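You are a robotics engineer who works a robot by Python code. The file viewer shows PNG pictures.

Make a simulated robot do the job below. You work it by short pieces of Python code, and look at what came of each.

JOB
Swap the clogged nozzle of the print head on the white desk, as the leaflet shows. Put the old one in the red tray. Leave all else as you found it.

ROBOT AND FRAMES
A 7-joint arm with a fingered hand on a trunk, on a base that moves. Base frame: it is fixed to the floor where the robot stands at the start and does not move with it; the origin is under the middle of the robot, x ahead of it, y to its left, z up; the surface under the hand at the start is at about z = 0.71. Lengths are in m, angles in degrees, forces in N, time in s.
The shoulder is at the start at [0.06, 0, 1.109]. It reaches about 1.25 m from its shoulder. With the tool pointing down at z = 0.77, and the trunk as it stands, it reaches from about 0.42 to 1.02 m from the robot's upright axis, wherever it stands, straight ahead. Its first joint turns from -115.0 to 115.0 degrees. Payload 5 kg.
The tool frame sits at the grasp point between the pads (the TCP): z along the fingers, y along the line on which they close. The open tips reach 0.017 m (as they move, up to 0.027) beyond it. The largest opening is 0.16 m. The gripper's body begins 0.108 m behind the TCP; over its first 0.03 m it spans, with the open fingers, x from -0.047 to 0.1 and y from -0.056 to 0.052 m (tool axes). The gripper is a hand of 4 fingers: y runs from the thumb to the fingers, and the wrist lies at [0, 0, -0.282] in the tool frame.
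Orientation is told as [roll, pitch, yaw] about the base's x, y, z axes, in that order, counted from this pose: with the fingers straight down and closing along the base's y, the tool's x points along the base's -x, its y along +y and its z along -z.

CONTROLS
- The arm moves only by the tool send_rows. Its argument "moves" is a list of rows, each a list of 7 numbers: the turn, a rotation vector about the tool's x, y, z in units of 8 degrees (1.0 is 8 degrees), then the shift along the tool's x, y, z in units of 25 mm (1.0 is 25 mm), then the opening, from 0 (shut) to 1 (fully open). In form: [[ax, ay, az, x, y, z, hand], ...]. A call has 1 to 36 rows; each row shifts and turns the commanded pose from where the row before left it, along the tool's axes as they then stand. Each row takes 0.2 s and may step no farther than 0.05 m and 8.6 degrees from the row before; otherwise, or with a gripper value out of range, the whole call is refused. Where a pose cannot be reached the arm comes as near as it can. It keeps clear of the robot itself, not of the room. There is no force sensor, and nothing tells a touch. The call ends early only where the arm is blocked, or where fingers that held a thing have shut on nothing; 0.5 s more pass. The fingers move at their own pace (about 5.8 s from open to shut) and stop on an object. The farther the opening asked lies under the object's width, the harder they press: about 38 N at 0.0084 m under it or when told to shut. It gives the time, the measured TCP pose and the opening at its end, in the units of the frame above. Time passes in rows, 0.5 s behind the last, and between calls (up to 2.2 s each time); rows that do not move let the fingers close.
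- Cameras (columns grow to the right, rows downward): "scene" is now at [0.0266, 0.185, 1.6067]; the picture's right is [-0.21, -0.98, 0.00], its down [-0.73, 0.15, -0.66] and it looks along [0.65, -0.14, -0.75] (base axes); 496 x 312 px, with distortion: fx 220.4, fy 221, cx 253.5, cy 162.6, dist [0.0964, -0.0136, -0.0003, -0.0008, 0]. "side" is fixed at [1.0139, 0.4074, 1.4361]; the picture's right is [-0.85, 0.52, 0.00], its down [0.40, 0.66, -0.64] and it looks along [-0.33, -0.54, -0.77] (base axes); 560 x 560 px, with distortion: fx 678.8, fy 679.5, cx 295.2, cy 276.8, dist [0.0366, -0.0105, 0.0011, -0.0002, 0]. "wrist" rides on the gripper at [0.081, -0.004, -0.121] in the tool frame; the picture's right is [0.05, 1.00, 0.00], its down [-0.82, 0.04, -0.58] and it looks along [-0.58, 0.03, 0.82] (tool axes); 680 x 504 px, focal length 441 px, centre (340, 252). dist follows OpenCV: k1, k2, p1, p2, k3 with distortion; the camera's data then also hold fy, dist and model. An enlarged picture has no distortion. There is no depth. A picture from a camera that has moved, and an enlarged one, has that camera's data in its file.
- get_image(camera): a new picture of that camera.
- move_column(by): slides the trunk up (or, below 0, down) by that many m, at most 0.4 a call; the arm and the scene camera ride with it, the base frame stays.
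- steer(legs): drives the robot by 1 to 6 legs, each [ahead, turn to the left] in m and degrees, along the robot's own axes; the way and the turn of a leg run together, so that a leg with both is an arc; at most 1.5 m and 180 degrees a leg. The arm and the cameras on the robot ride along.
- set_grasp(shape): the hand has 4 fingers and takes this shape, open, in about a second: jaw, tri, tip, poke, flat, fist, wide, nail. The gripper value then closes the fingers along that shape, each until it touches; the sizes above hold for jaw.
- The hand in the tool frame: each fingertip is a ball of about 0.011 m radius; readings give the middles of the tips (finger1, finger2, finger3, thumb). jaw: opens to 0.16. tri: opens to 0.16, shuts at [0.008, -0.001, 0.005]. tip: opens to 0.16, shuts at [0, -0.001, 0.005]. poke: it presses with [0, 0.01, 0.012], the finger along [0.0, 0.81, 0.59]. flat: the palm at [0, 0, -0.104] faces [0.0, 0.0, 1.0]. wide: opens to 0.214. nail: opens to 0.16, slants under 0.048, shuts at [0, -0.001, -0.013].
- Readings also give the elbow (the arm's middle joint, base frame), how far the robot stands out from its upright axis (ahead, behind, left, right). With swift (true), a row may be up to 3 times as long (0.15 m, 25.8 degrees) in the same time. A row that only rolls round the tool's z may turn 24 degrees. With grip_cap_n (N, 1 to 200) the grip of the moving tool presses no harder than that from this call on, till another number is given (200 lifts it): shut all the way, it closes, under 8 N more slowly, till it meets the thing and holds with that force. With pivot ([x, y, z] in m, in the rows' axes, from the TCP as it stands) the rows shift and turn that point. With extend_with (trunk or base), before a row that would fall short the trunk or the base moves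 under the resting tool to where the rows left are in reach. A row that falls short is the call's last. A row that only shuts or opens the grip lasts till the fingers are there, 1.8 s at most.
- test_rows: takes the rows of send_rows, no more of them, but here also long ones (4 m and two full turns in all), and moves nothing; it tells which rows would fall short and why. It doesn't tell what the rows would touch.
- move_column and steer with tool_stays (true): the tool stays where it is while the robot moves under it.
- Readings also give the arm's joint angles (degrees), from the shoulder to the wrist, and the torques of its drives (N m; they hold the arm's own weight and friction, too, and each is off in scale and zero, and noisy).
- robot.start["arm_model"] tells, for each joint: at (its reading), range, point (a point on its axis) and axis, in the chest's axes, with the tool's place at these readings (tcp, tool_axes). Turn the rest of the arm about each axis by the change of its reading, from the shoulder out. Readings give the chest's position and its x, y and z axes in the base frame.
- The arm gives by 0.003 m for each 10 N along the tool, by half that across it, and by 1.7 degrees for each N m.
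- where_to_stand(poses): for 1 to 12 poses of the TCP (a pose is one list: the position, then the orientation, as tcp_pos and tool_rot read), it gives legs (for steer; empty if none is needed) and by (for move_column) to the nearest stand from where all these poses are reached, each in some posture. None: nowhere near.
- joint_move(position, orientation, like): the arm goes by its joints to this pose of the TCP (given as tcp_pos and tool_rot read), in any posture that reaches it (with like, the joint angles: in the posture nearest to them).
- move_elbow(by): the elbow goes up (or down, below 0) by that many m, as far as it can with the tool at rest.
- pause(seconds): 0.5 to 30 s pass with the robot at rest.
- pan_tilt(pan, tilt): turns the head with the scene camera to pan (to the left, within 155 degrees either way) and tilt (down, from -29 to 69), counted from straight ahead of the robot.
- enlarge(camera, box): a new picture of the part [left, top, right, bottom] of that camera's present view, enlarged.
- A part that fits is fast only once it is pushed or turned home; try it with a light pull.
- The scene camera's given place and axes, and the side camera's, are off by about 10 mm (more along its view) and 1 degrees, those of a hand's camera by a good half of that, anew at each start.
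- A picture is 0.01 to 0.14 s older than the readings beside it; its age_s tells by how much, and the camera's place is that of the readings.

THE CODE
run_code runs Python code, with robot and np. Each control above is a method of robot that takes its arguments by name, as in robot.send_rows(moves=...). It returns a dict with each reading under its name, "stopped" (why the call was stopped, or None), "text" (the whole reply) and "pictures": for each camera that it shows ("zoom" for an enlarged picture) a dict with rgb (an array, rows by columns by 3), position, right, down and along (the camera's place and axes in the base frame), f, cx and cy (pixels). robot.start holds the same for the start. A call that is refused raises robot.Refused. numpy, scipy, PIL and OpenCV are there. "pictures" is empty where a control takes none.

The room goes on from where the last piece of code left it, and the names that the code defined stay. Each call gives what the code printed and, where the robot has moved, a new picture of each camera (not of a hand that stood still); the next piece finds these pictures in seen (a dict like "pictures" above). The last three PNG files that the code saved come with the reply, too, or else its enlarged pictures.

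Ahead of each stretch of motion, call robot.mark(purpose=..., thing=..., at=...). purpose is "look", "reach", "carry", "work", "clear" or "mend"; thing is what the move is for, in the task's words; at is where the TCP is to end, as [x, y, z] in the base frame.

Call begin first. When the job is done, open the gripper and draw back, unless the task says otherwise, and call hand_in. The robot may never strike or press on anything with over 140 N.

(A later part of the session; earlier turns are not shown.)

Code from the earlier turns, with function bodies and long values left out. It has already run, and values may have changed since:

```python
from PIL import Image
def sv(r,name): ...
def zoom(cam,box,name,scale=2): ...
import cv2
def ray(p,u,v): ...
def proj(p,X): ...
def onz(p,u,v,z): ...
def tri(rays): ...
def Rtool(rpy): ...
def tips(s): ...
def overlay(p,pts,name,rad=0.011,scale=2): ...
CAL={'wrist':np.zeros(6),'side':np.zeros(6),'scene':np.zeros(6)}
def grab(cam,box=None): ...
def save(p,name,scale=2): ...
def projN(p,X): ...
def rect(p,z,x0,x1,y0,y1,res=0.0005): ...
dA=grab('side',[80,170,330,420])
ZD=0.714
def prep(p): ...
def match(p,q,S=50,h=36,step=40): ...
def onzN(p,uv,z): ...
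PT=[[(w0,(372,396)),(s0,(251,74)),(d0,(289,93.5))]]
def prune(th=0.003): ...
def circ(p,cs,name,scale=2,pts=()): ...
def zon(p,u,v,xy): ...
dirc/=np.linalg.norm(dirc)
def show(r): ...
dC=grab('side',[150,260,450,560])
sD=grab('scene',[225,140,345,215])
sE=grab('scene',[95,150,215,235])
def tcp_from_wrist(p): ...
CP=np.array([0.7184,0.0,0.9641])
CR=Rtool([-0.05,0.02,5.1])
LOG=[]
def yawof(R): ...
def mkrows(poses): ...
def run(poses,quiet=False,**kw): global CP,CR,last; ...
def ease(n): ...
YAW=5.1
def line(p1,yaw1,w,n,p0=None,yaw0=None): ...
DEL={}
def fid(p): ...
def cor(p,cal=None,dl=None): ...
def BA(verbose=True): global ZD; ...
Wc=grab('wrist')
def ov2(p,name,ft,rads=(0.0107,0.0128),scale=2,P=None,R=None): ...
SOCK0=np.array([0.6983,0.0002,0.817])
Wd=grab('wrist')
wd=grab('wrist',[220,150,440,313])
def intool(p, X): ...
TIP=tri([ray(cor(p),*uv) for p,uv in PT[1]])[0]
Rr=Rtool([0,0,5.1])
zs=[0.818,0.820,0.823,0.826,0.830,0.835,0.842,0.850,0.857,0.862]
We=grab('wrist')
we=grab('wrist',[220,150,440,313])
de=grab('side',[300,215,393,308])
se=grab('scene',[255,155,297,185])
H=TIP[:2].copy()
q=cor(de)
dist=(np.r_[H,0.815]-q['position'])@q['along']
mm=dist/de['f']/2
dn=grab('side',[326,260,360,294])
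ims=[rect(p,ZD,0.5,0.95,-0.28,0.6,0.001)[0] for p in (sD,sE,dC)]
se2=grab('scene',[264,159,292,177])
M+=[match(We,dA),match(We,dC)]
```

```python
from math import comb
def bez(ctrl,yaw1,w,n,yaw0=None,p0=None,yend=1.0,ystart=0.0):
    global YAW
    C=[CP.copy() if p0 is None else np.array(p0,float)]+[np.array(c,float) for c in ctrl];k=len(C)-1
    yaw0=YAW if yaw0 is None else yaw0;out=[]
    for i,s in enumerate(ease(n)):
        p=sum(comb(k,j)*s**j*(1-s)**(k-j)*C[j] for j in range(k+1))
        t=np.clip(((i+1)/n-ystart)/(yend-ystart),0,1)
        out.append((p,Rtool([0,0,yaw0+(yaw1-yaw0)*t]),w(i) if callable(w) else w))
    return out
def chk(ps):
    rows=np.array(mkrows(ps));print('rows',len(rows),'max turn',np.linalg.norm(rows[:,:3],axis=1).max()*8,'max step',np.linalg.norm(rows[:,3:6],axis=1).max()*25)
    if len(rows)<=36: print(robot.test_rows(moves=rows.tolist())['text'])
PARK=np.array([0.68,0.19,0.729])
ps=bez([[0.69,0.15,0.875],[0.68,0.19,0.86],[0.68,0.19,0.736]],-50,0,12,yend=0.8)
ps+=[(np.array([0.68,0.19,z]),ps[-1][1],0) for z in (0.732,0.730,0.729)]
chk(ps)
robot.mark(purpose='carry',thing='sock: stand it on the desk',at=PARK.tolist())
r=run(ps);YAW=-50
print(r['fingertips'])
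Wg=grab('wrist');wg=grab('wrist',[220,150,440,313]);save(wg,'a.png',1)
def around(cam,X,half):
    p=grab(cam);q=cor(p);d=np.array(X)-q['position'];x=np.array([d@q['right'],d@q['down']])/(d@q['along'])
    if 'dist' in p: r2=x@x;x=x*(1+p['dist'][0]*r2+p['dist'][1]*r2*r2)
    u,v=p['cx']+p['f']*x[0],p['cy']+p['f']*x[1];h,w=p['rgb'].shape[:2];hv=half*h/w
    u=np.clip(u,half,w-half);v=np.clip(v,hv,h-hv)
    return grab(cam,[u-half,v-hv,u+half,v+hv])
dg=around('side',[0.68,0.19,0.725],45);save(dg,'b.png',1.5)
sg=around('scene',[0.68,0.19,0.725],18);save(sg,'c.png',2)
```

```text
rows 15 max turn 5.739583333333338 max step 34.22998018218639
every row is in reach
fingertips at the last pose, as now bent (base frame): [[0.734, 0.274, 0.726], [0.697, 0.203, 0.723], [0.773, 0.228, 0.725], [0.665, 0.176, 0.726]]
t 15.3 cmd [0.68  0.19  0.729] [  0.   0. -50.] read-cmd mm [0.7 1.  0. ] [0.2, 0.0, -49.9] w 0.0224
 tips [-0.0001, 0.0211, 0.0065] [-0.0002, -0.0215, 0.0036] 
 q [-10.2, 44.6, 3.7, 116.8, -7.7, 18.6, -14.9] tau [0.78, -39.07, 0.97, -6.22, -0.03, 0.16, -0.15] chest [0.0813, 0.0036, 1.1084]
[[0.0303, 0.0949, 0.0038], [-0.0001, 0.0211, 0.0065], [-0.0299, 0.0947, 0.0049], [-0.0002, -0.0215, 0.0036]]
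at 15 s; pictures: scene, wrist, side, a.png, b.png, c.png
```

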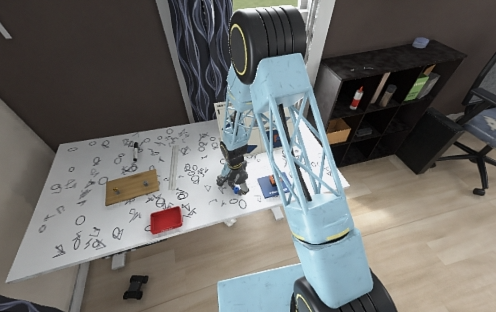

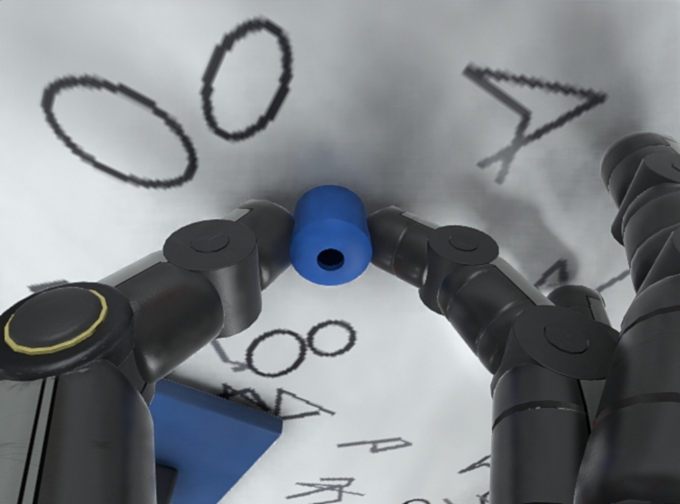

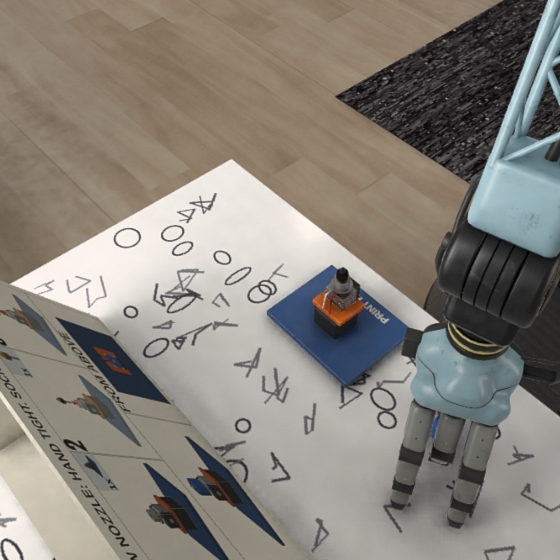

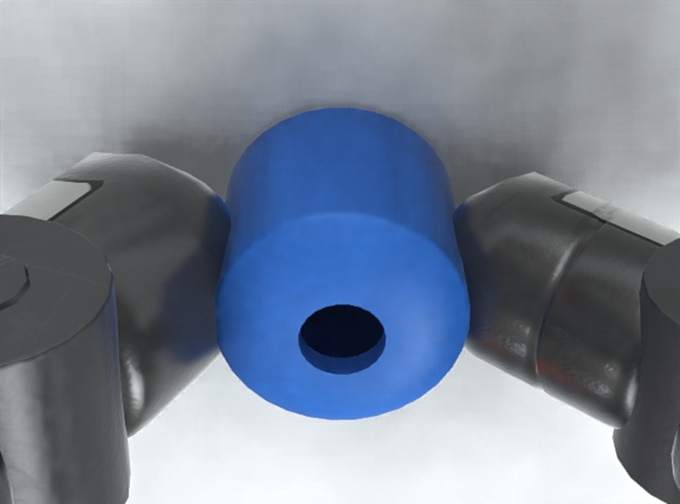

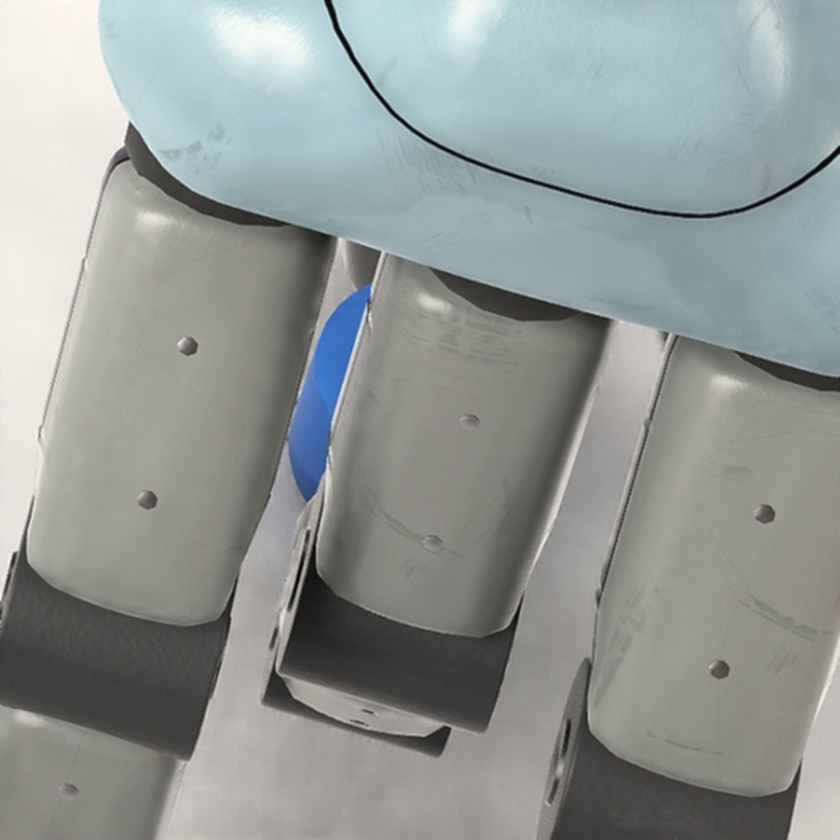

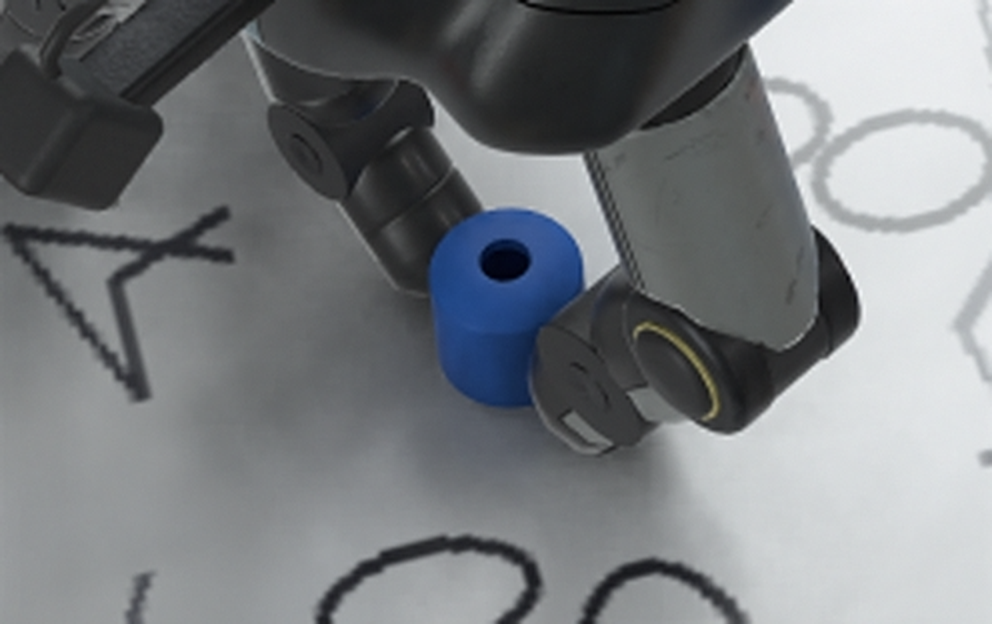

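```python
dn0=grab('side',[326,260,360,294]);dn1=grab('side',[296,235,389,328])
m1=[match(Wg,dC),match(Wg,sD),match(Wg,sE)];print([len(m[2]) for m in m1]);M+=m1;prune(0.0015);BA()
TIP=tri([ray(cor(p),*uv) for p,uv in PT[1]])[0]
a=intool(Wg,TIP);print(a, 'height over desk',a[1][2]-ZD)
if a[1][2]-ZD<0.0188:
    robot.mark(purpose='clear',thing='sock',at=[0.68,0.19,0.76])
    r=run([(CP.copy(),CR,0.042)])
    robot.mark(purpose='reach',thing='clogged nozzle',at=[0.698,-0.001,0.826])
    ps=[(np.array([0.68,0.19,z]),CR,0.042) for z in (0.735,0.748,0.768)]
    C=[np.array(c) for c in ([0.68,0.19,0.768],[0.68,0.19,0.96],[0.698,-0.001,0.92],[0.698,-0.001,0.852])]
    n=23
    for i in range(n):
        t=(i+1)/n;s=1-(1-t)**1.3
        ps.append((sum(comb(3,j)*s**j*(1-s)**(3-j)*C[j] for j in range(4)),Rtool([0,0,-50-185*t]),0.03))
    chk(ps)
    print(np.array([np.r_[p,p+R@[0,0.12,0.017]] for p,R,w in ps]))
    ps_next=ps
```

```text
[14, 20, 3]
wrist [-0.52 -0.03  0.64] [ 3.8 -3.4 -1.3] sd [0.03 0.09 0.13] [0.5 0.3 0.7]
side [-0.22 -0.31 -0.26] [ 3.7 -0.1 -1.8] sd [0.03 0.1  0.12] [1.5 0.7 1.7]
scene [-0.38  0.05 -0.85] [ 9.5  7.4 -7.9] sd [0.04 0.11 0.12] [2.  0.9 2.3]
zd 0.7107300316029734 0.0007838119951377077
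wrist [ 0.5542 -0.0642  1.0851] [ 0.02  0.01 -0.03] [ 0.2 -0.4  0.6]
scene [0.0266 0.185  1.6067] [-0.01 -0.01 -0.  ] [ 0.1 -0.1 -0. ]
wrist [ 0.6389 -0.0113  1.0857] [ 0.02  0.01 -0.01] [-0.7 -0.2 -0.1]
scene [0.0907 0.1902 1.6067] [ 0.    0.01 -0.  ] [-0.1 -0.1  0.1]
wrist [ 0.617  -0.0123  0.9811] [-0.02 -0.02  0.  ] [0.5 0.  0.2]
wrist [ 0.6191 -0.0128  0.9381] [ 0.03 -0.03 -0.04] [-0.   0.6 -0.3]
wrist [ 0.6194 -0.0126  0.9839] [-0.01  0.02  0.06] [-0.7 -0.2 -0.4]
wrist [0.6244 0.2483 0.8502] [-0.    0.02  0.01] [ 0.3 -0.3  0.9]
scene [0.0907 0.1901 1.6067] [0.01 0.   0.01] [ 0.   0.2 -0. ]
rms mm [0.12, 0.12, 0.18, 0.09, 0.09, 0.1, 0.13, 0.09, 0.1, 0.08, 0.08, 0.1, 0.1, 0.07, 0.18, 0.08, 0.09, 0.09, 0.07, 0.1, 0.09, 0.11]
kn [[-1.9, -0.2], [-1.1, -0.6], [-0.9, -1.2], [-1.4, 0.8], [-0.7, -0.2], [-0.2, -0.4], [0.3, -1.1], [0.7, -1.2], [-0.2, 0.3], [0.6, -0.2], [1.2, 0.2], [1.2, -0.1]]
[ 0.6983 -0.0005  0.8245] [0.14 0.32 0.09 0.08 0.15 0.07 0.01]
[ 0.6984 -0.0004  0.8295] [0.05 0.01 0.09 0.04 0.07]
(array([-0.1572, -0.1077, -0.1   ]), array([0.6798, 0.1895, 0.7301]), array([  0.1349,   0.1009, -49.961 ])) height over desk 0.019357540820317598
at 15 s; pictures: 065_zoom.png, 066_zoom.png
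```

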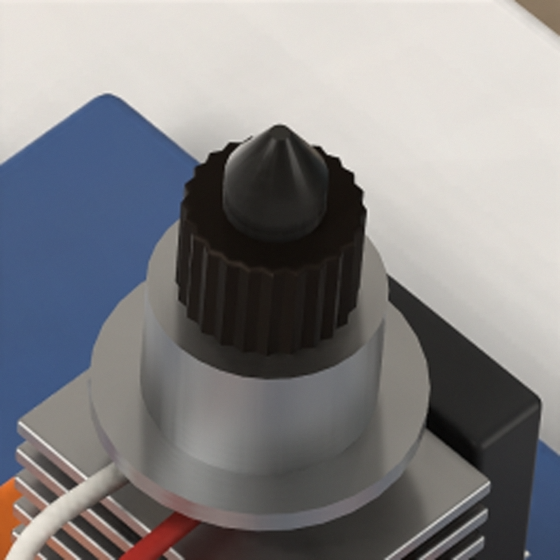

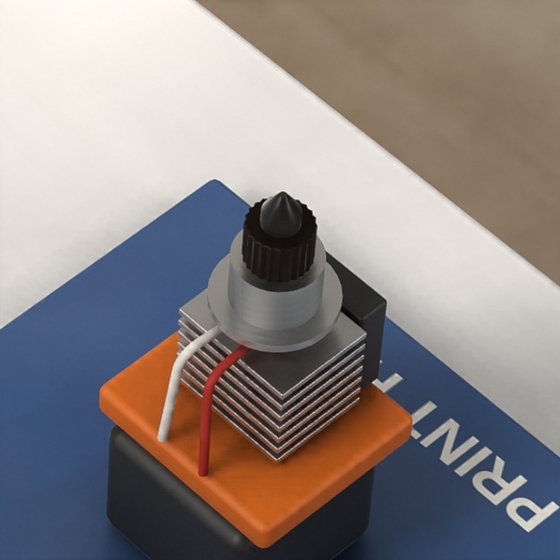

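```python
PARK=np.array([0.68,0.19,0.7273])
robot.mark(purpose='carry',thing='sock: stand it on the desk',at=PARK.tolist())
r=run([(PARK,CR,0),(PARK,CR,0),(PARK,CR,0.042)])
wg2=grab('wrist',[220,150,440,313]);save(wg2,'a.png',1);Wg2=grab('wrist')
ps=[(np.array([0.68,0.19,z]),CR,0.042) for z in (0.734,0.748,0.768)]
C=[np.array(c) for c in ([0.68,0.19,0.768],[0.68,0.19,0.94],[0.6983,-0.0005,0.92],[0.6983,-0.0005,0.852])]
n=23
for i in range(n):
    t=(i+1)/n;s=1-(1-t)**1.3
    ps.append((sum(comb(3,j)*s**j*(1-s)**(3-j)*C[j] for j in range(4)),Rtool([0,0,-50-185*t]),0.028))
chk(ps)
print(np.array([np.r_[p,p+R@[0,0.12,0.017]] for p,R,w in ps]))
```

```text
t 17.4 cmd [0.68   0.19   0.7273] [  0.   0. -50.] read-cmd mm [ 1.  -0.3  0.1] [0.1, 0.0, -49.9] w 0.0385
 tips [0.0002, 0.0215, 0.0034] [-0.0004, -0.0305, 0.0035] 
 q [-10.3, 44.8, 3.6, 116.8, -7.7, 18.5, -14.8] tau [1.41, -38.73, 1.3, -7.11, 0.11, 0.3, -0.21] chest [0.0812, 0.0035, 1.1083]
rows 26 max turn 8.043478260869602 max step 27.238335995594028
every row is in reach
fingertips at the last pose, as now bent (base frame): [[0.621, -0.093, 0.86], [0.684, -0.011, 0.85], [0.585, -0.044, 0.861], [0.72, 0.014, 0.85]]
[[ 0.68    0.19    0.734   0.7719  0.2671  0.717 ]
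 [ 0.68    0.19    0.748   0.7719  0.2671  0.731 ]
 [ 0.68    0.19    0.768   0.7719  0.2671  0.751 ]
 [ 0.6802  0.1883  0.7952  0.782   0.2518  0.7782]
 [ 0.6806  0.1834  0.8186  0.7903  0.2321  0.8016]
 [ 0.6813  0.176   0.8385  0.7968  0.2088  0.8215]
 [ 0.6823  0.1664  0.8552  0.8011  0.1827  0.8382]
 [ 0.6833  0.1552  0.8688  0.8033  0.1547  0.8518]
 [ 0.6845  0.1427  0.8798  0.8033  0.1255  0.8628]
 [ 0.6858  0.1294  0.8883  0.801   0.0957  0.8713]
 [ 0.6871  0.1157  0.8945  0.7965  0.0662  0.8775]
 [ 0.6885  0.1017  0.8986  0.7898  0.0375  0.8816]
 [ 0.6898  0.088   0.9009  0.7811  0.0102  0.8839]
 [ 0.6911  0.0747  0.9016  0.7706 -0.0152  0.8846]
 [ 0.6923  0.062   0.9009  0.7585 -0.0381  0.8839]
 [ 0.6934  0.0502  0.899   0.745  -0.0581  0.882 ]
 [ 0.6945  0.0395  0.896   0.7303 -0.075   0.879 ]
 [ 0.6954  0.03    0.8921  0.7149 -0.0884  0.8751]
 [ 0.6962  0.0217  0.8875  0.6989 -0.0982  0.8705]
 [ 0.6968  0.0148  0.8824  0.6827 -0.1043  0.8654]
 [ 0.6974  0.0093  0.877   0.6667 -0.1067  0.86  ]
 [ 0.6978  0.0051  0.8713  0.6512 -0.1055  0.8543]
 [ 0.698   0.0022  0.8657  0.6365 -0.1008  0.8487]
 [ 0.6982  0.0005  0.8603  0.6228 -0.0929  0.8433]
 [ 0.6983 -0.0003  0.8554  0.6106 -0.0822  0.8384]
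 [ 0.6983 -0.0005  0.852   0.6    -0.0693  0.835 ]]
at 18 s; pictures: scene, wrist, side, a.png
```

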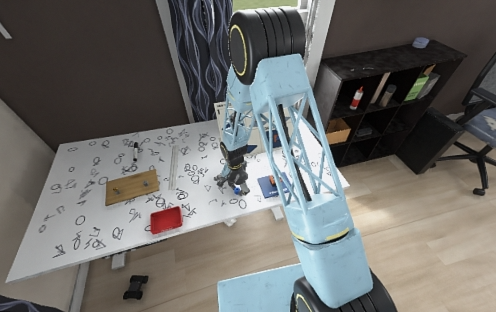

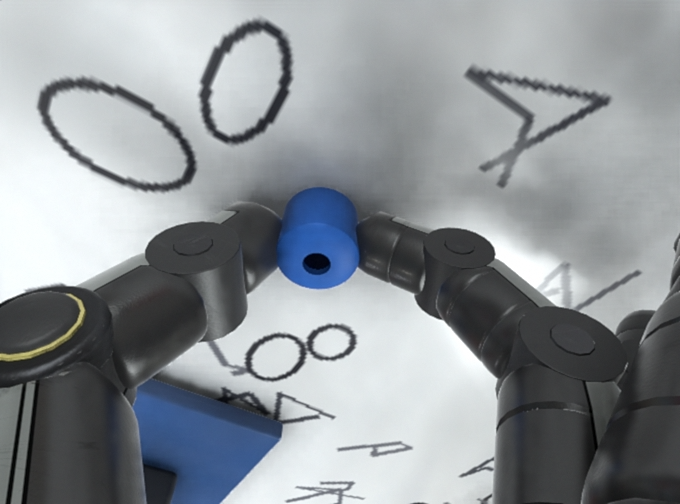

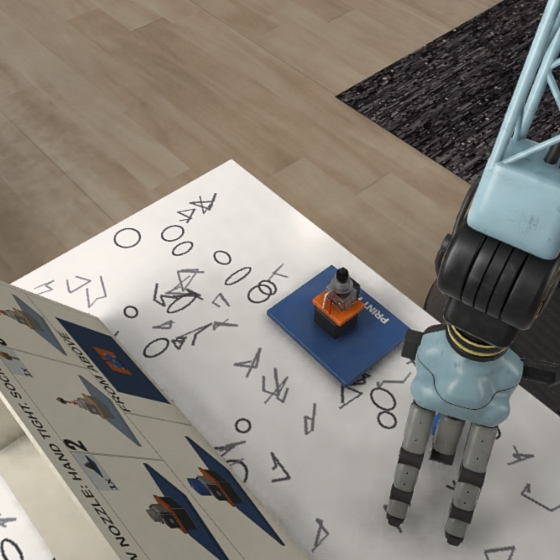

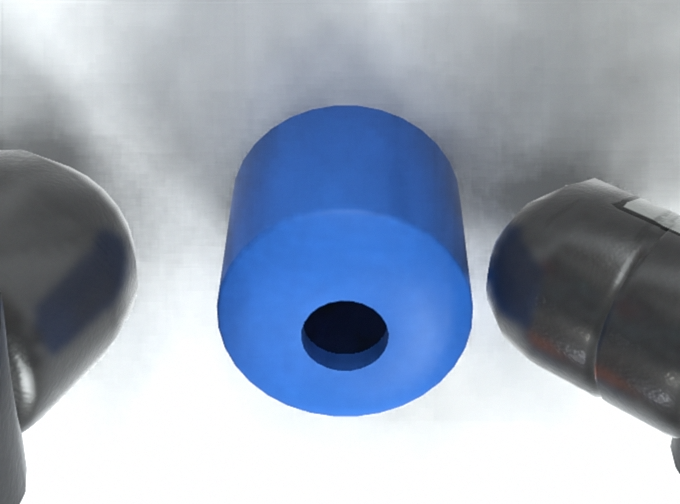

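```python
r=robot.get_image(camera='wrist');print(r['text'])
wg3=grab('wrist',[220,150,440,313]);save(wg3,'a.png',2)
sg=around('scene',[0.68,0.19,0.725],18);save(sg,'c.png',2)
```

```text
taken
at 18 s; pictures: a.png, c.png
```

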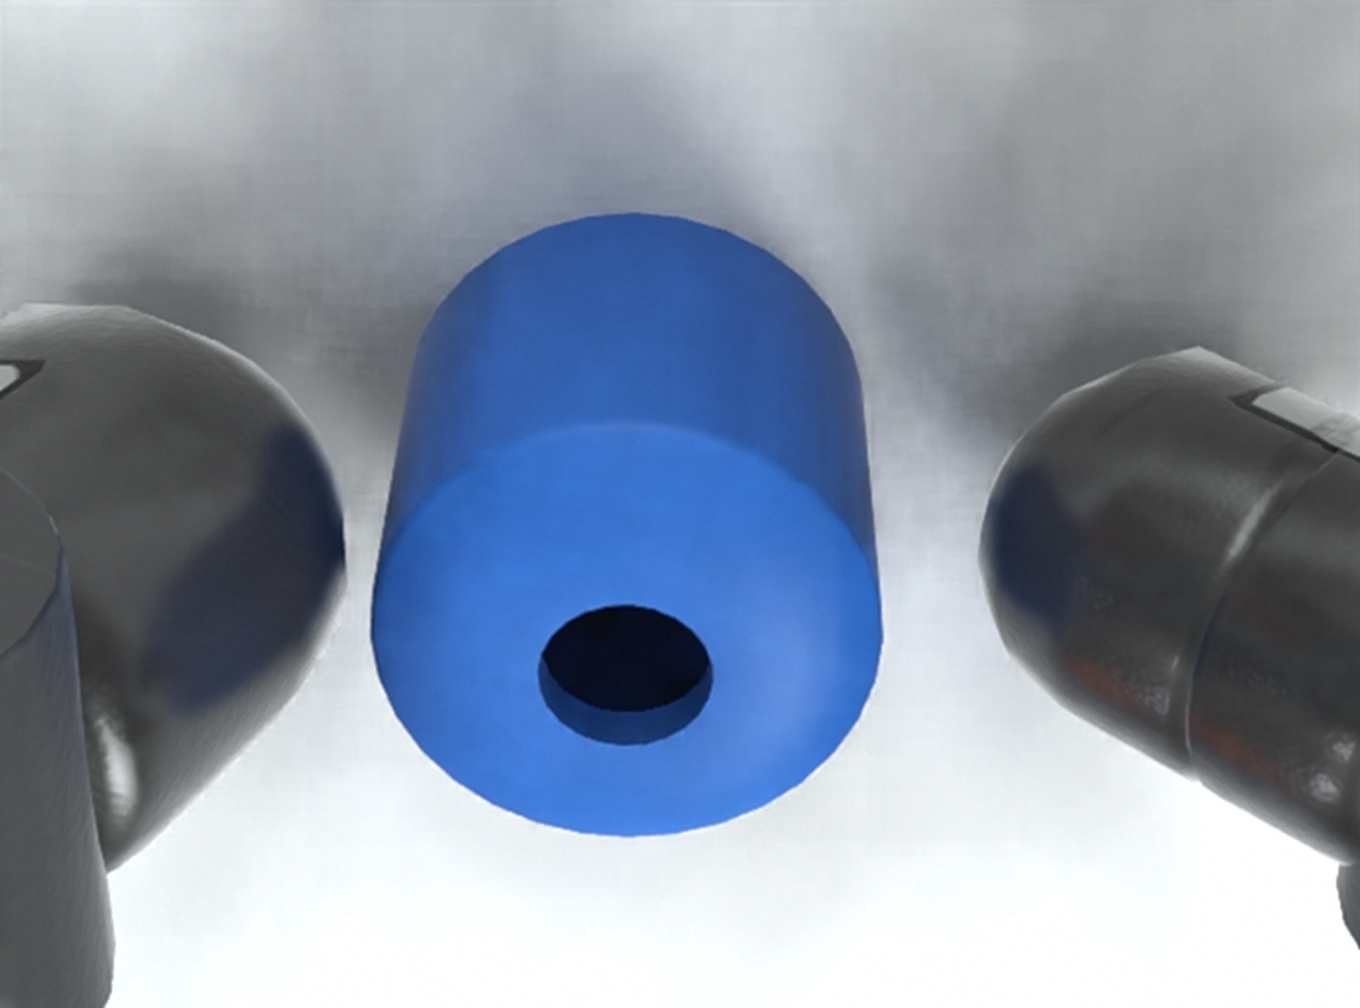

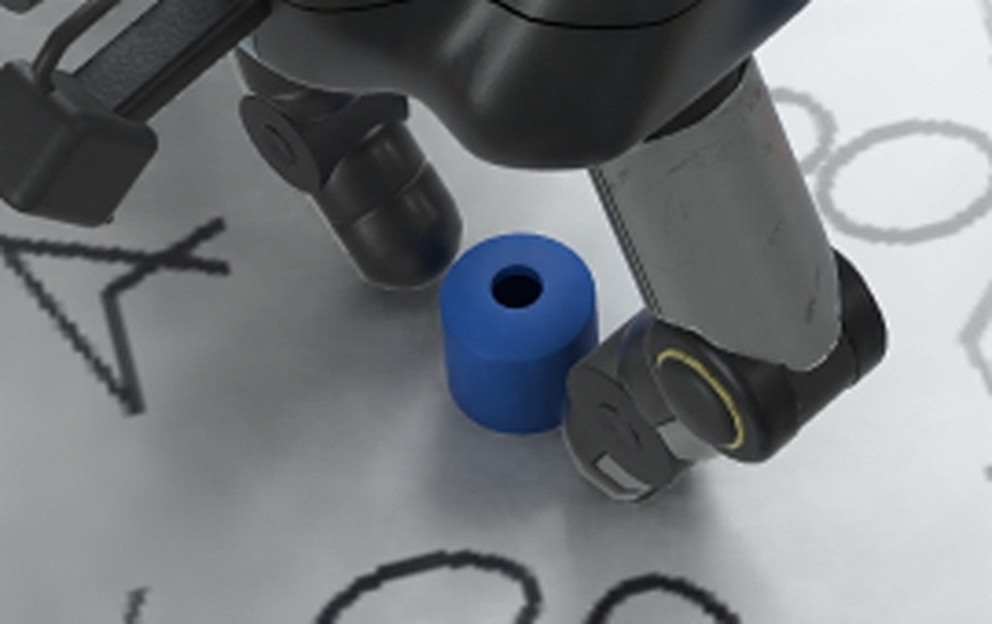

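```python
robot.mark(purpose='clear',thing='sock',at=[0.68,0.19,0.768])
ps1=[(np.array([0.68,0.19,z]),CR,0.047) for z in (0.7293,0.7305,0.732,0.737,0.750,0.768)]
r=run(ps1)
wh=grab('wrist');save(wh,'a.png',1)
if r['width']>0.043 and not r['stopped']:
    robot.mark(purpose='reach',thing='clogged nozzle',at=[0.6983,-0.0005,0.825])
    r=run(ps[3:]);YAW=-235
    print(r['text'])
```

```text
t 19.5 cmd [0.68  0.19  0.768] [  0.   0. -50.] read-cmd mm [ 1.1 -0.2 -0.1] [0.3, -0.1, -49.9] w 0.0475
 tips [-0.0001, 0.0351, 0.0072] [-0.0004, -0.0371, 0.0033] 
 q [-9.7, 40.5, 4.4, 117.7, -7.4, 21.8, -15.1] tau [1.44, -37.79, 2.49, -7.94, 0.01, 0.29, -0.18] chest [0.0815, 0.0035, 1.1083]
t 24.8 cmd [ 0.6983 -0.0005  0.852 ] [  0.   0. 125.] read-cmd mm [ 1.4 -0.5  0.9] [0.1, 0.0, 124.8] w 0.0285
 tips [0.0006, 0.0238, 0.0059] [0.0004, -0.0266, 0.0044] 
 q [-24.8, 37.2, -38.1, 119.5, 39.0, 36.2, 110.0] tau [1.57, -33.68, -5.72, -8.21, 0.01, 0.26, -0.23] chest [0.0812, 0.0039, 1.1084]
time_s: 24.8
tcp_pos: [0.6997, -0.001, 0.8529]
tool_rot: [0.1, 0.0, 124.8]
width: 0.0285
shape: tip
fingertips: [[0.0301, 0.1253, -0.0157], [0.0006, 0.0238, 0.0059], [-0.0306, 0.1247, -0.0154], [0.0004, -0.0266, 0.0044]]
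joint angles: [-24.8, 37.2, -38.1, 119.5, 39.0, 36.2, 110.0]
joint torques: [1.57, -33.68, -5.72, -8.21, 0.01, 0.26, -0.23]
elbow: [0.4398, 0.1519, 1.4876]
joints allow a turn about the tool's z of: [80.0, -360.0]
trunk travel left (down, up): [-0.464, 0.526]
robot x, y, heading: [0.0842, 0.0015, 5.2]
stands out: [0.694, 0.31, 0.35, 0.35]
chest position: [0.0812, 0.0039, 1.1084]
chest axes: [[0.996, 0.089, -0.0001], [-0.089, 0.996, -0.0005], [0.0, 0.0005, 1.0]]
head pan, tilt: [-11.9, 48.4]
at 25 s; pictures: scene, wrist, side, a.png
```

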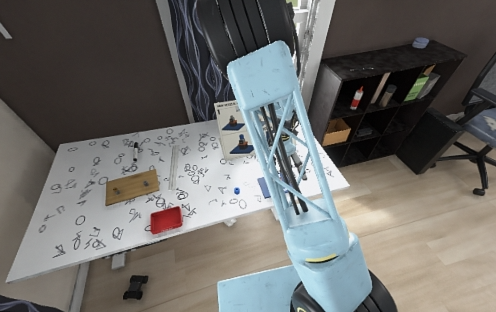

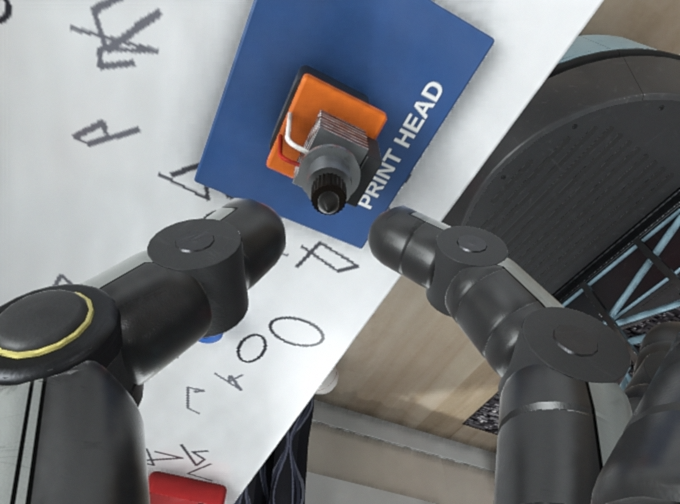

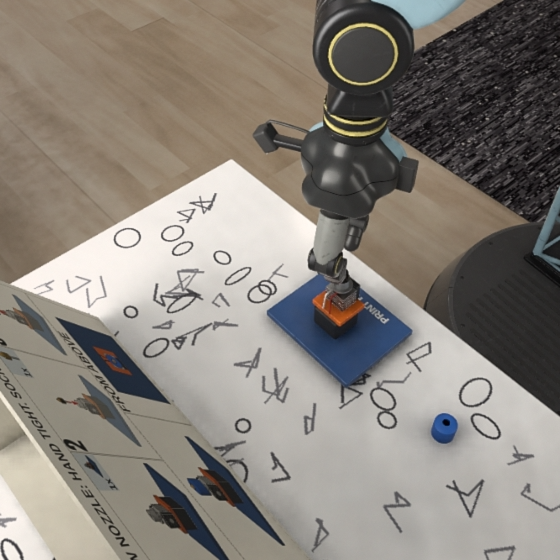

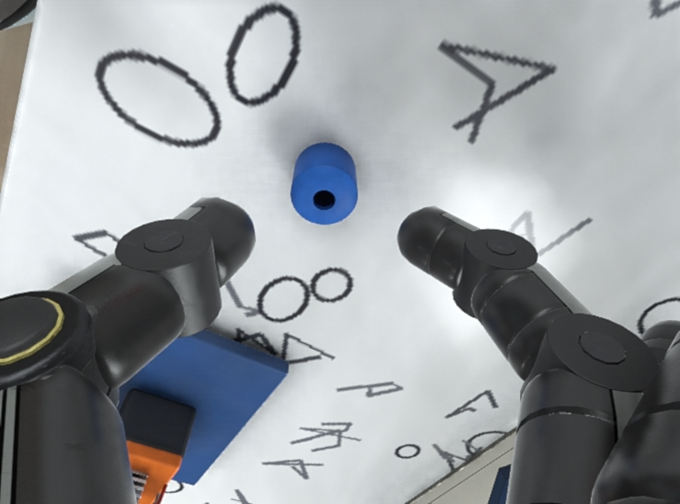

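```python
Wi=grab('wrist');wi=grab('wrist',[272,150,385,234]);save(wi,'a.png',2)
dsock=around('side',[0.68,0.19,0.725],25);save(dsock,'b.png',1)
m1=[match(Wi,dC),match(Wi,sD),match(Wi,sE),match(wh,dC),match(wh,sD)];print([len(m[2]) for m in m1]);M+=m1;prune(0.0015)
PT[1]+=[(dn0,(279.5,131))]
BA()
TIP=tri([ray(cor(p),*uv) for p,uv in PT[1]])[0]
print(intool(Wi,TIP),proj(cor(wi),TIP)*2)
```

```text
[10, 22, 16, 38, 44]
wrist [-0.53  0.02  0.58] [ 3.9 -3.4 -1.4] sd [0.02 0.08 0.11] [0.4 0.3 0.6]
side [-0.2  -0.34 -0.33] [ 4.3  0.5 -2.3] sd [0.02 0.09 0.11] [1.3 0.6 1.5]
scene [-0.38 -0.02 -0.9 ] [10.4  7.5 -8.4] sd [0.04 0.1  0.11] [1.8 0.8 2. ]
zd 0.7106860364469167 0.0006672711183388346
wrist [ 0.5542 -0.0642  1.0851] [ 0.01  0.01 -0.02] [ 0.3 -0.4  0.5]
scene [0.0266 0.185  1.6067] [-0.02 -0.01 -0.  ] [ 0.1 -0.1 -0.1]
wrist [ 0.6389 -0.0113  1.0857] [ 0.01  0.01 -0.01] [-0.7  0.  -0.1]
scene [0.0907 0.1902 1.6067] [ 0.01  0.01 -0.  ] [-0.1 -0.1  0.1]
wrist [ 0.617  -0.0123  0.9811] [-0.03 -0.01  0.  ] [0.5 0.2 0.1]
wrist [ 0.6191 -0.0128  0.9381] [ 0.02 -0.03 -0.03] [-0.   0.7 -0.4]
wrist [ 0.6194 -0.0126  0.9839] [-0.01  0.02  0.06] [-0.7 -0.1 -0.4]
wrist [0.6244 0.2483 0.8502] [0.   0.03 0.01] [-0.2 -0.1  0.8]
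wrist [ 0.7483 -0.064   0.9739] [-0.07  0.02 -0.02] [-0.2 -0.7  0.8]
wrist [0.623  0.2492 0.8899] [-0.07 -0.02  0.02] [ 0.8 -0.5 -0.3]
scene [0.0907 0.1901 1.6067] [0.02 0.   0.01] [ 0.   0.3 -0. ]
rms mm [0.12, 0.12, 0.18, 0.09, 0.09, 0.09, 0.13, 0.09, 0.1, 0.08, 0.08, 0.11, 0.11, 0.08, 0.18, 0.08, 0.08, 0.09, 0.07, 0.1, 0.09, 0.11, 0.05, 0.09, 0.06, 0.09, 0.08]
kn [[-2.2, -0.2], [-1.5, -0.5], [-1.3, -1.2], [-1.6, 0.7], [-0.9, -0.3], [-0.4, -0.5], [0.2, -1.2], [0.7, -1.4], [-0.1, 0.3], [0.8, -0.1], [0.5, 0.2], [0.7, -0.3]]
[ 0.6983 -0.      0.8244] [0.14 0.34 0.09 0.08 0.15 0.07 0.01]
[0.6984 0.     0.8295] [0.06 0.01 0.08 0.04 0.08 0.05]
(array([-0.0014, -0.0003,  0.0241]), array([ 0.6989, -0.0012,  0.8536]), array([ -0.0249,   0.1352, 124.7274])) [664.1775 744.2949]
at 25 s; pictures: a.png, b.png
```

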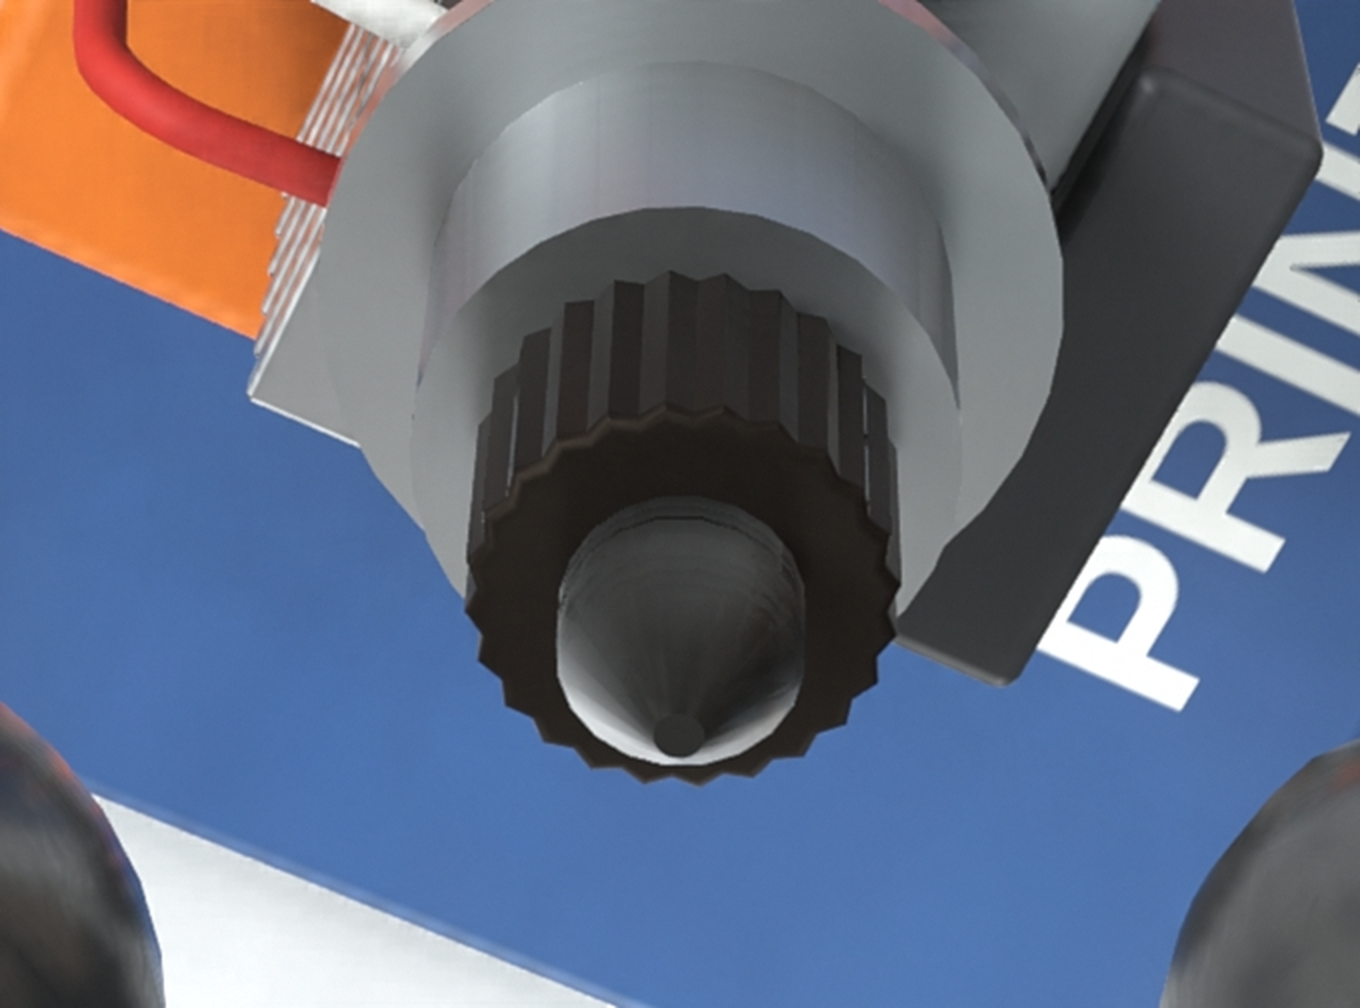

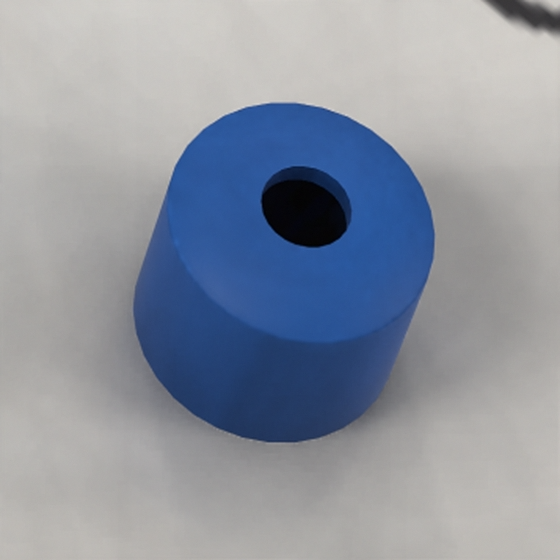

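```python
PT[1]+=[(wi,(679/2,735/2))];BA(False)
TIP=tri([ray(cor(p),*uv) for p,uv in PT[1]])[0];print(TIP,ZD,CAL['wrist'])
for p,c in ((Wc,[0.698,-0.001,0.86]),(Wd,SOCK0),(We,[0.6983,-0.001,0.862]),(Wg,[0.68,0.19,0.729]),(wh,[0.68,0.19,0.768]),(Wi,[0.6983,-0.0005,0.852])):
    a=intool(p,TIP);print(a[0]*1e3,(a[1]-c)*1e3,a[2])
GN=np.array([TIP[0],TIP[1]+0.0003,TIP[2]-0.0045])
ps=line(GN,-283,0.028,9);chk(ps)
robot.mark(purpose='reach',thing='clogged nozzle',at=GN.tolist())
r=run(ps);YAW=-283
Wj=grab('wrist');wj=grab('wrist',[250,180,410,299]);save(wj,'a.png',2)
dj=grab('side',[312,245,372,305]);save(dj,'b.png',2)
```

```text
[ 0.6984 -0.0001  0.8294] 0.7107401007662483 [-0.0095  0.0009  0.0102  0.0038 -0.0035 -0.0014]
[-1.3895  0.7506 30.8167] [-0.9261  0.0814  0.2169] [-0.0619  0.0827  5.0063]
[  0.2994   0.8986 -12.6686] [ 0.4105 -1.1516 -0.2743] [0.0238 0.0783 4.8475]
[-0.0803  1.426  33.1226] [ 0.1135 -0.4788  0.52  ] [-0.0534  0.0326  5.0094]
[-157.3507 -107.3616  -99.9667] [-0.6462 -0.2437  1.0033] [  0.1274   0.1193 -49.9627]
[-158.0741 -107.3815  -61.5616] [-1.0545  0.2521  0.511 ] [  0.171    0.1287 -49.9709]
[-1.2714 -0.0617 24.2343] [ 0.6933 -0.6179  1.6343] [  0.0031   0.1383 124.7308]
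rows 9 max turn 8.335112528012678 max step 4.708337428063748
every row is in reach
fingertips at the last pose, as now bent (base frame): [[0.571, -0.002, 0.84], [0.676, 0.005, 0.819], [0.584, 0.057, 0.84], [0.725, -0.006, 0.821]]
t 27.0 cmd [0.6984 0.0002 0.8249] [ 0.  0. 77.] read-cmd mm [0.8 0.1 0.2] [0.0, -0.1, 77.0] w 0.0285
 tips [0.0006, 0.0238, 0.0059] [0.0004, -0.0266, 0.0044] 
 q [-31.0, 44.0, -46.4, 119.7, 52.6, 39.6, 146.7] tau [2.02, -34.66, -7.61, -6.37, -0.05, 0.43, -0.23] chest [0.081, 0.0036, 1.1085]
at 27 s; pictures: scene, wrist, side, a.png, b.png
```

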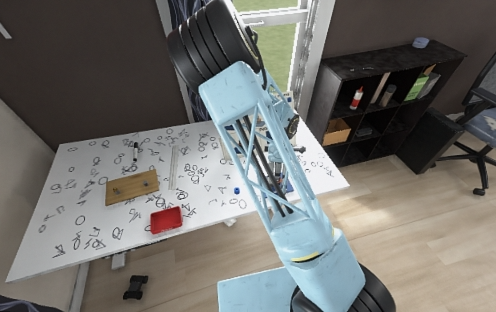

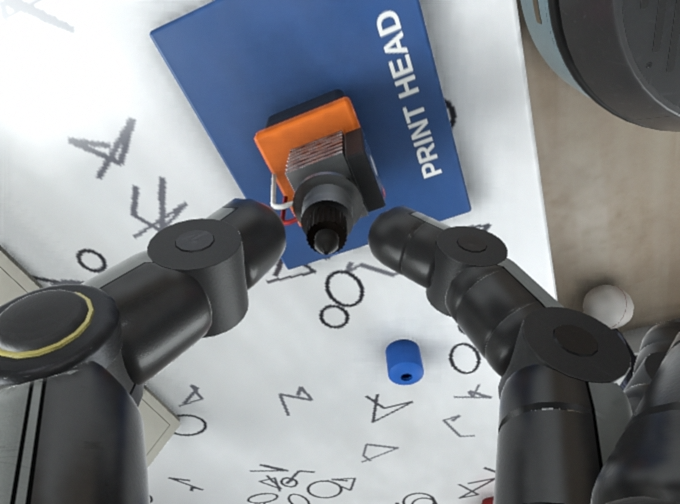

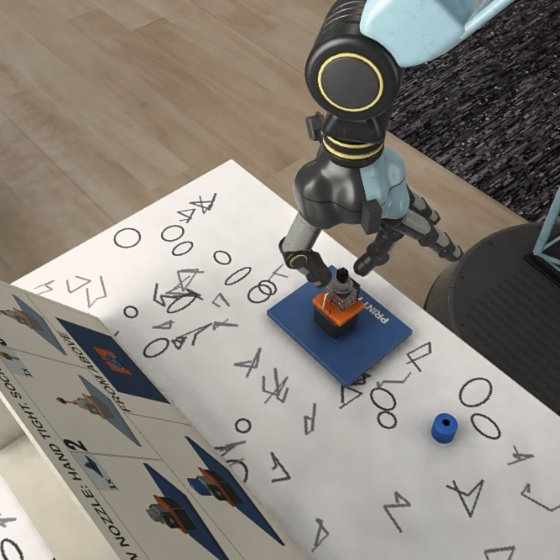

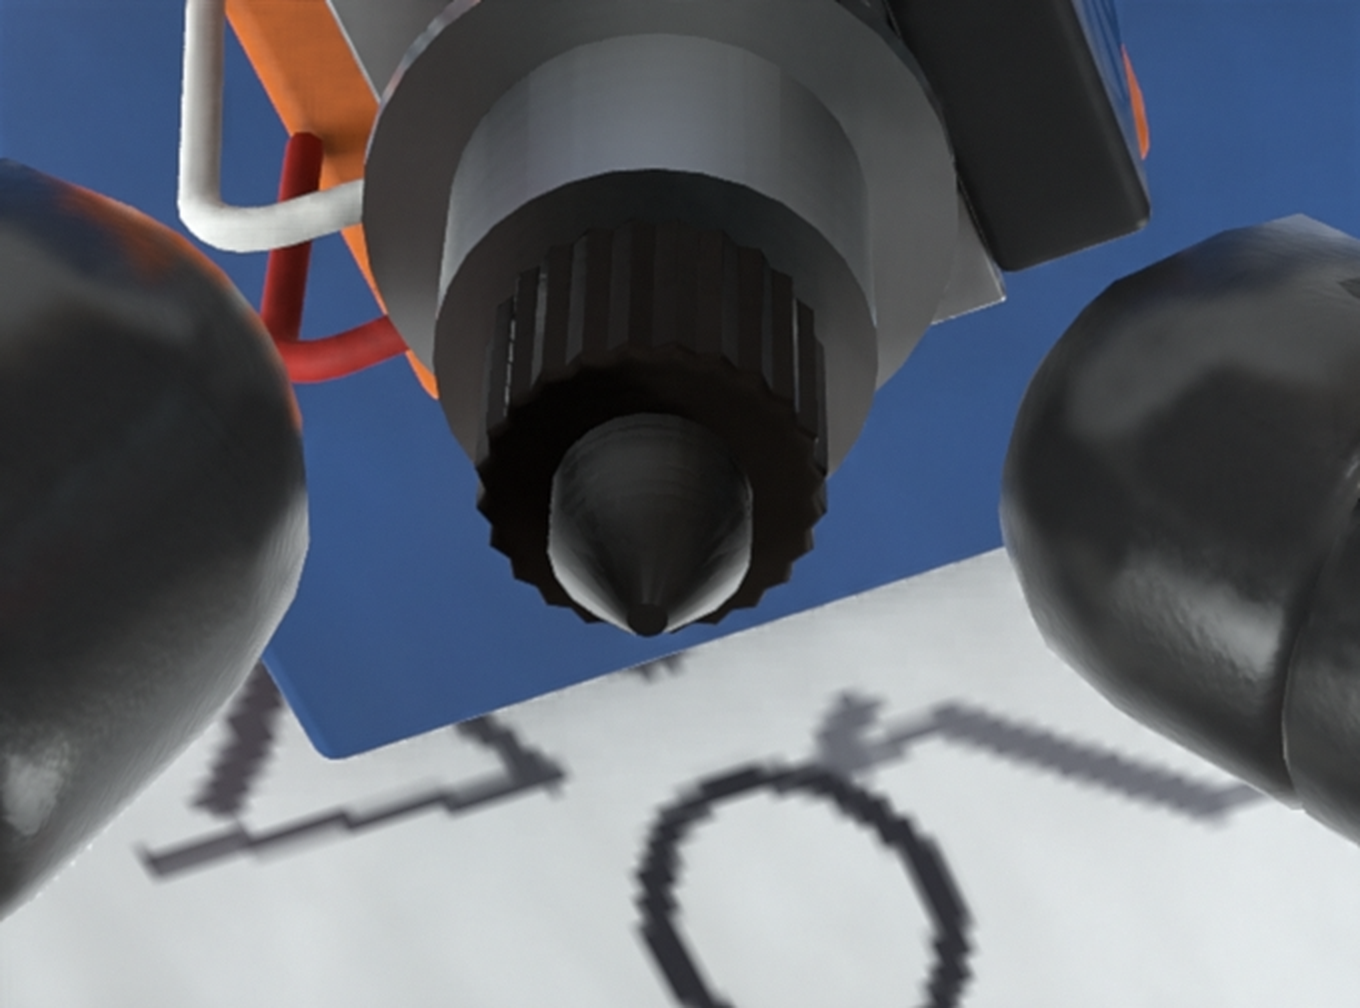

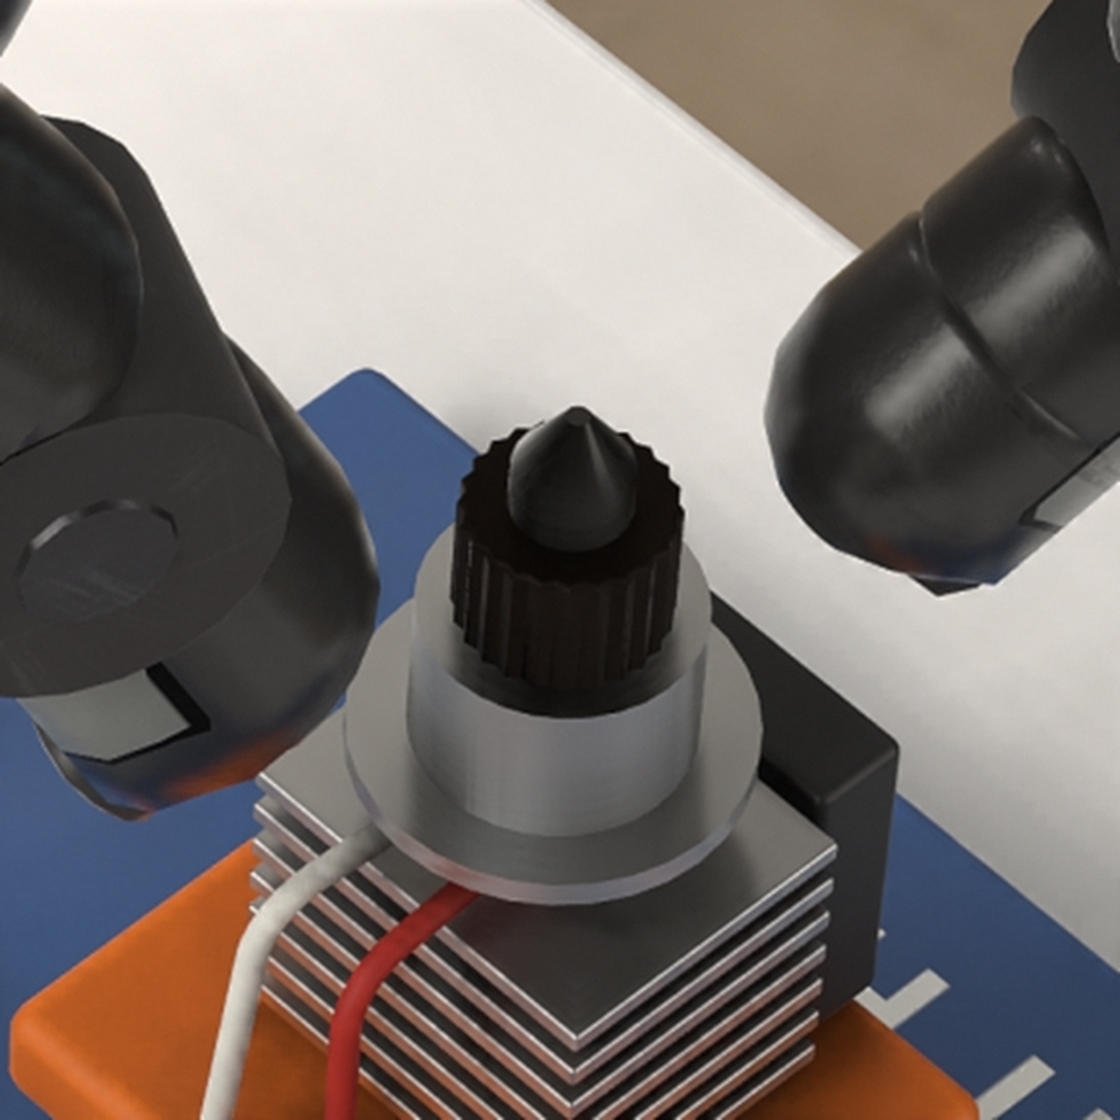

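```python
m1=[match(Wj,dC),match(Wj,sD),match(Wj,dA)];print([len(m[2]) for m in m1]);M+=m1;prune(0.0015)
PT[1]+=[(wj,(648/2,620/2))];BA(False)
TIP=tri([ray(cor(p),*uv) for p,uv in PT[1]])[0];print(TIP,ZD,CAL['wrist'])
a=intool(Wj,TIP);print(a[0]*1e3,(a[1]-CP)*1e3,a[2])
if np.abs(a[0][:2]).max()<0.0009 and abs(a[0][2]+0.0037)<0.001:
    r=run([(CP.copy(),CR,0)],grip_cap_n=25)
    wk=grab('wrist',[250,180,410,299]);save(wk,'a.png',2)
    dk=grab('side',[312,245,372,305]);save(dk,'b.png',2)
```

```text
[25, 23, 8]
[ 0.6984 -0.0001  0.8293] 0.7106955819728006 [-0.0094  0.001   0.0102  0.0038 -0.0034 -0.0014]
[-0.9253 -0.3376 -3.0173] [-0.5198 -1.1663  1.4286] [-0.0564 -0.1174 76.8912]
at 27 s; pictures: none, as the robot has not moved
```

```python
G1=CP+np.array([0.0004,0.0008,-0.0006])
r=run([(G1,CR,0.022),(G1,CR,0)],grip_cap_n=25)
wk=grab('wrist',[250,180,410,299]);save(wk,'a.png',2)
dk=grab('side',[312,245,372,305]);save(dk,'b.png',2)
```

```text
t 29.1 cmd [0.6988 0.001  0.8243] [ 0.  0. 77.] read-cmd mm [ 0.  -0.2  1.4] [0.0, -0.1, 77.1] w 0.0129
 tips [0.0001, 0.015, 0.0044] [-0.0001, -0.0156, 0.0031] 
 q [-31.0, 44.1, -46.3, 119.6, 52.7, 39.5, 146.7] tau [1.29, -34.75, -8.1, -6.51, -0.35, 0.83, -0.22] chest [0.0811, 0.0037, 1.1085]
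at 29 s; pictures: scene, wrist, side, a.png, b.png
```

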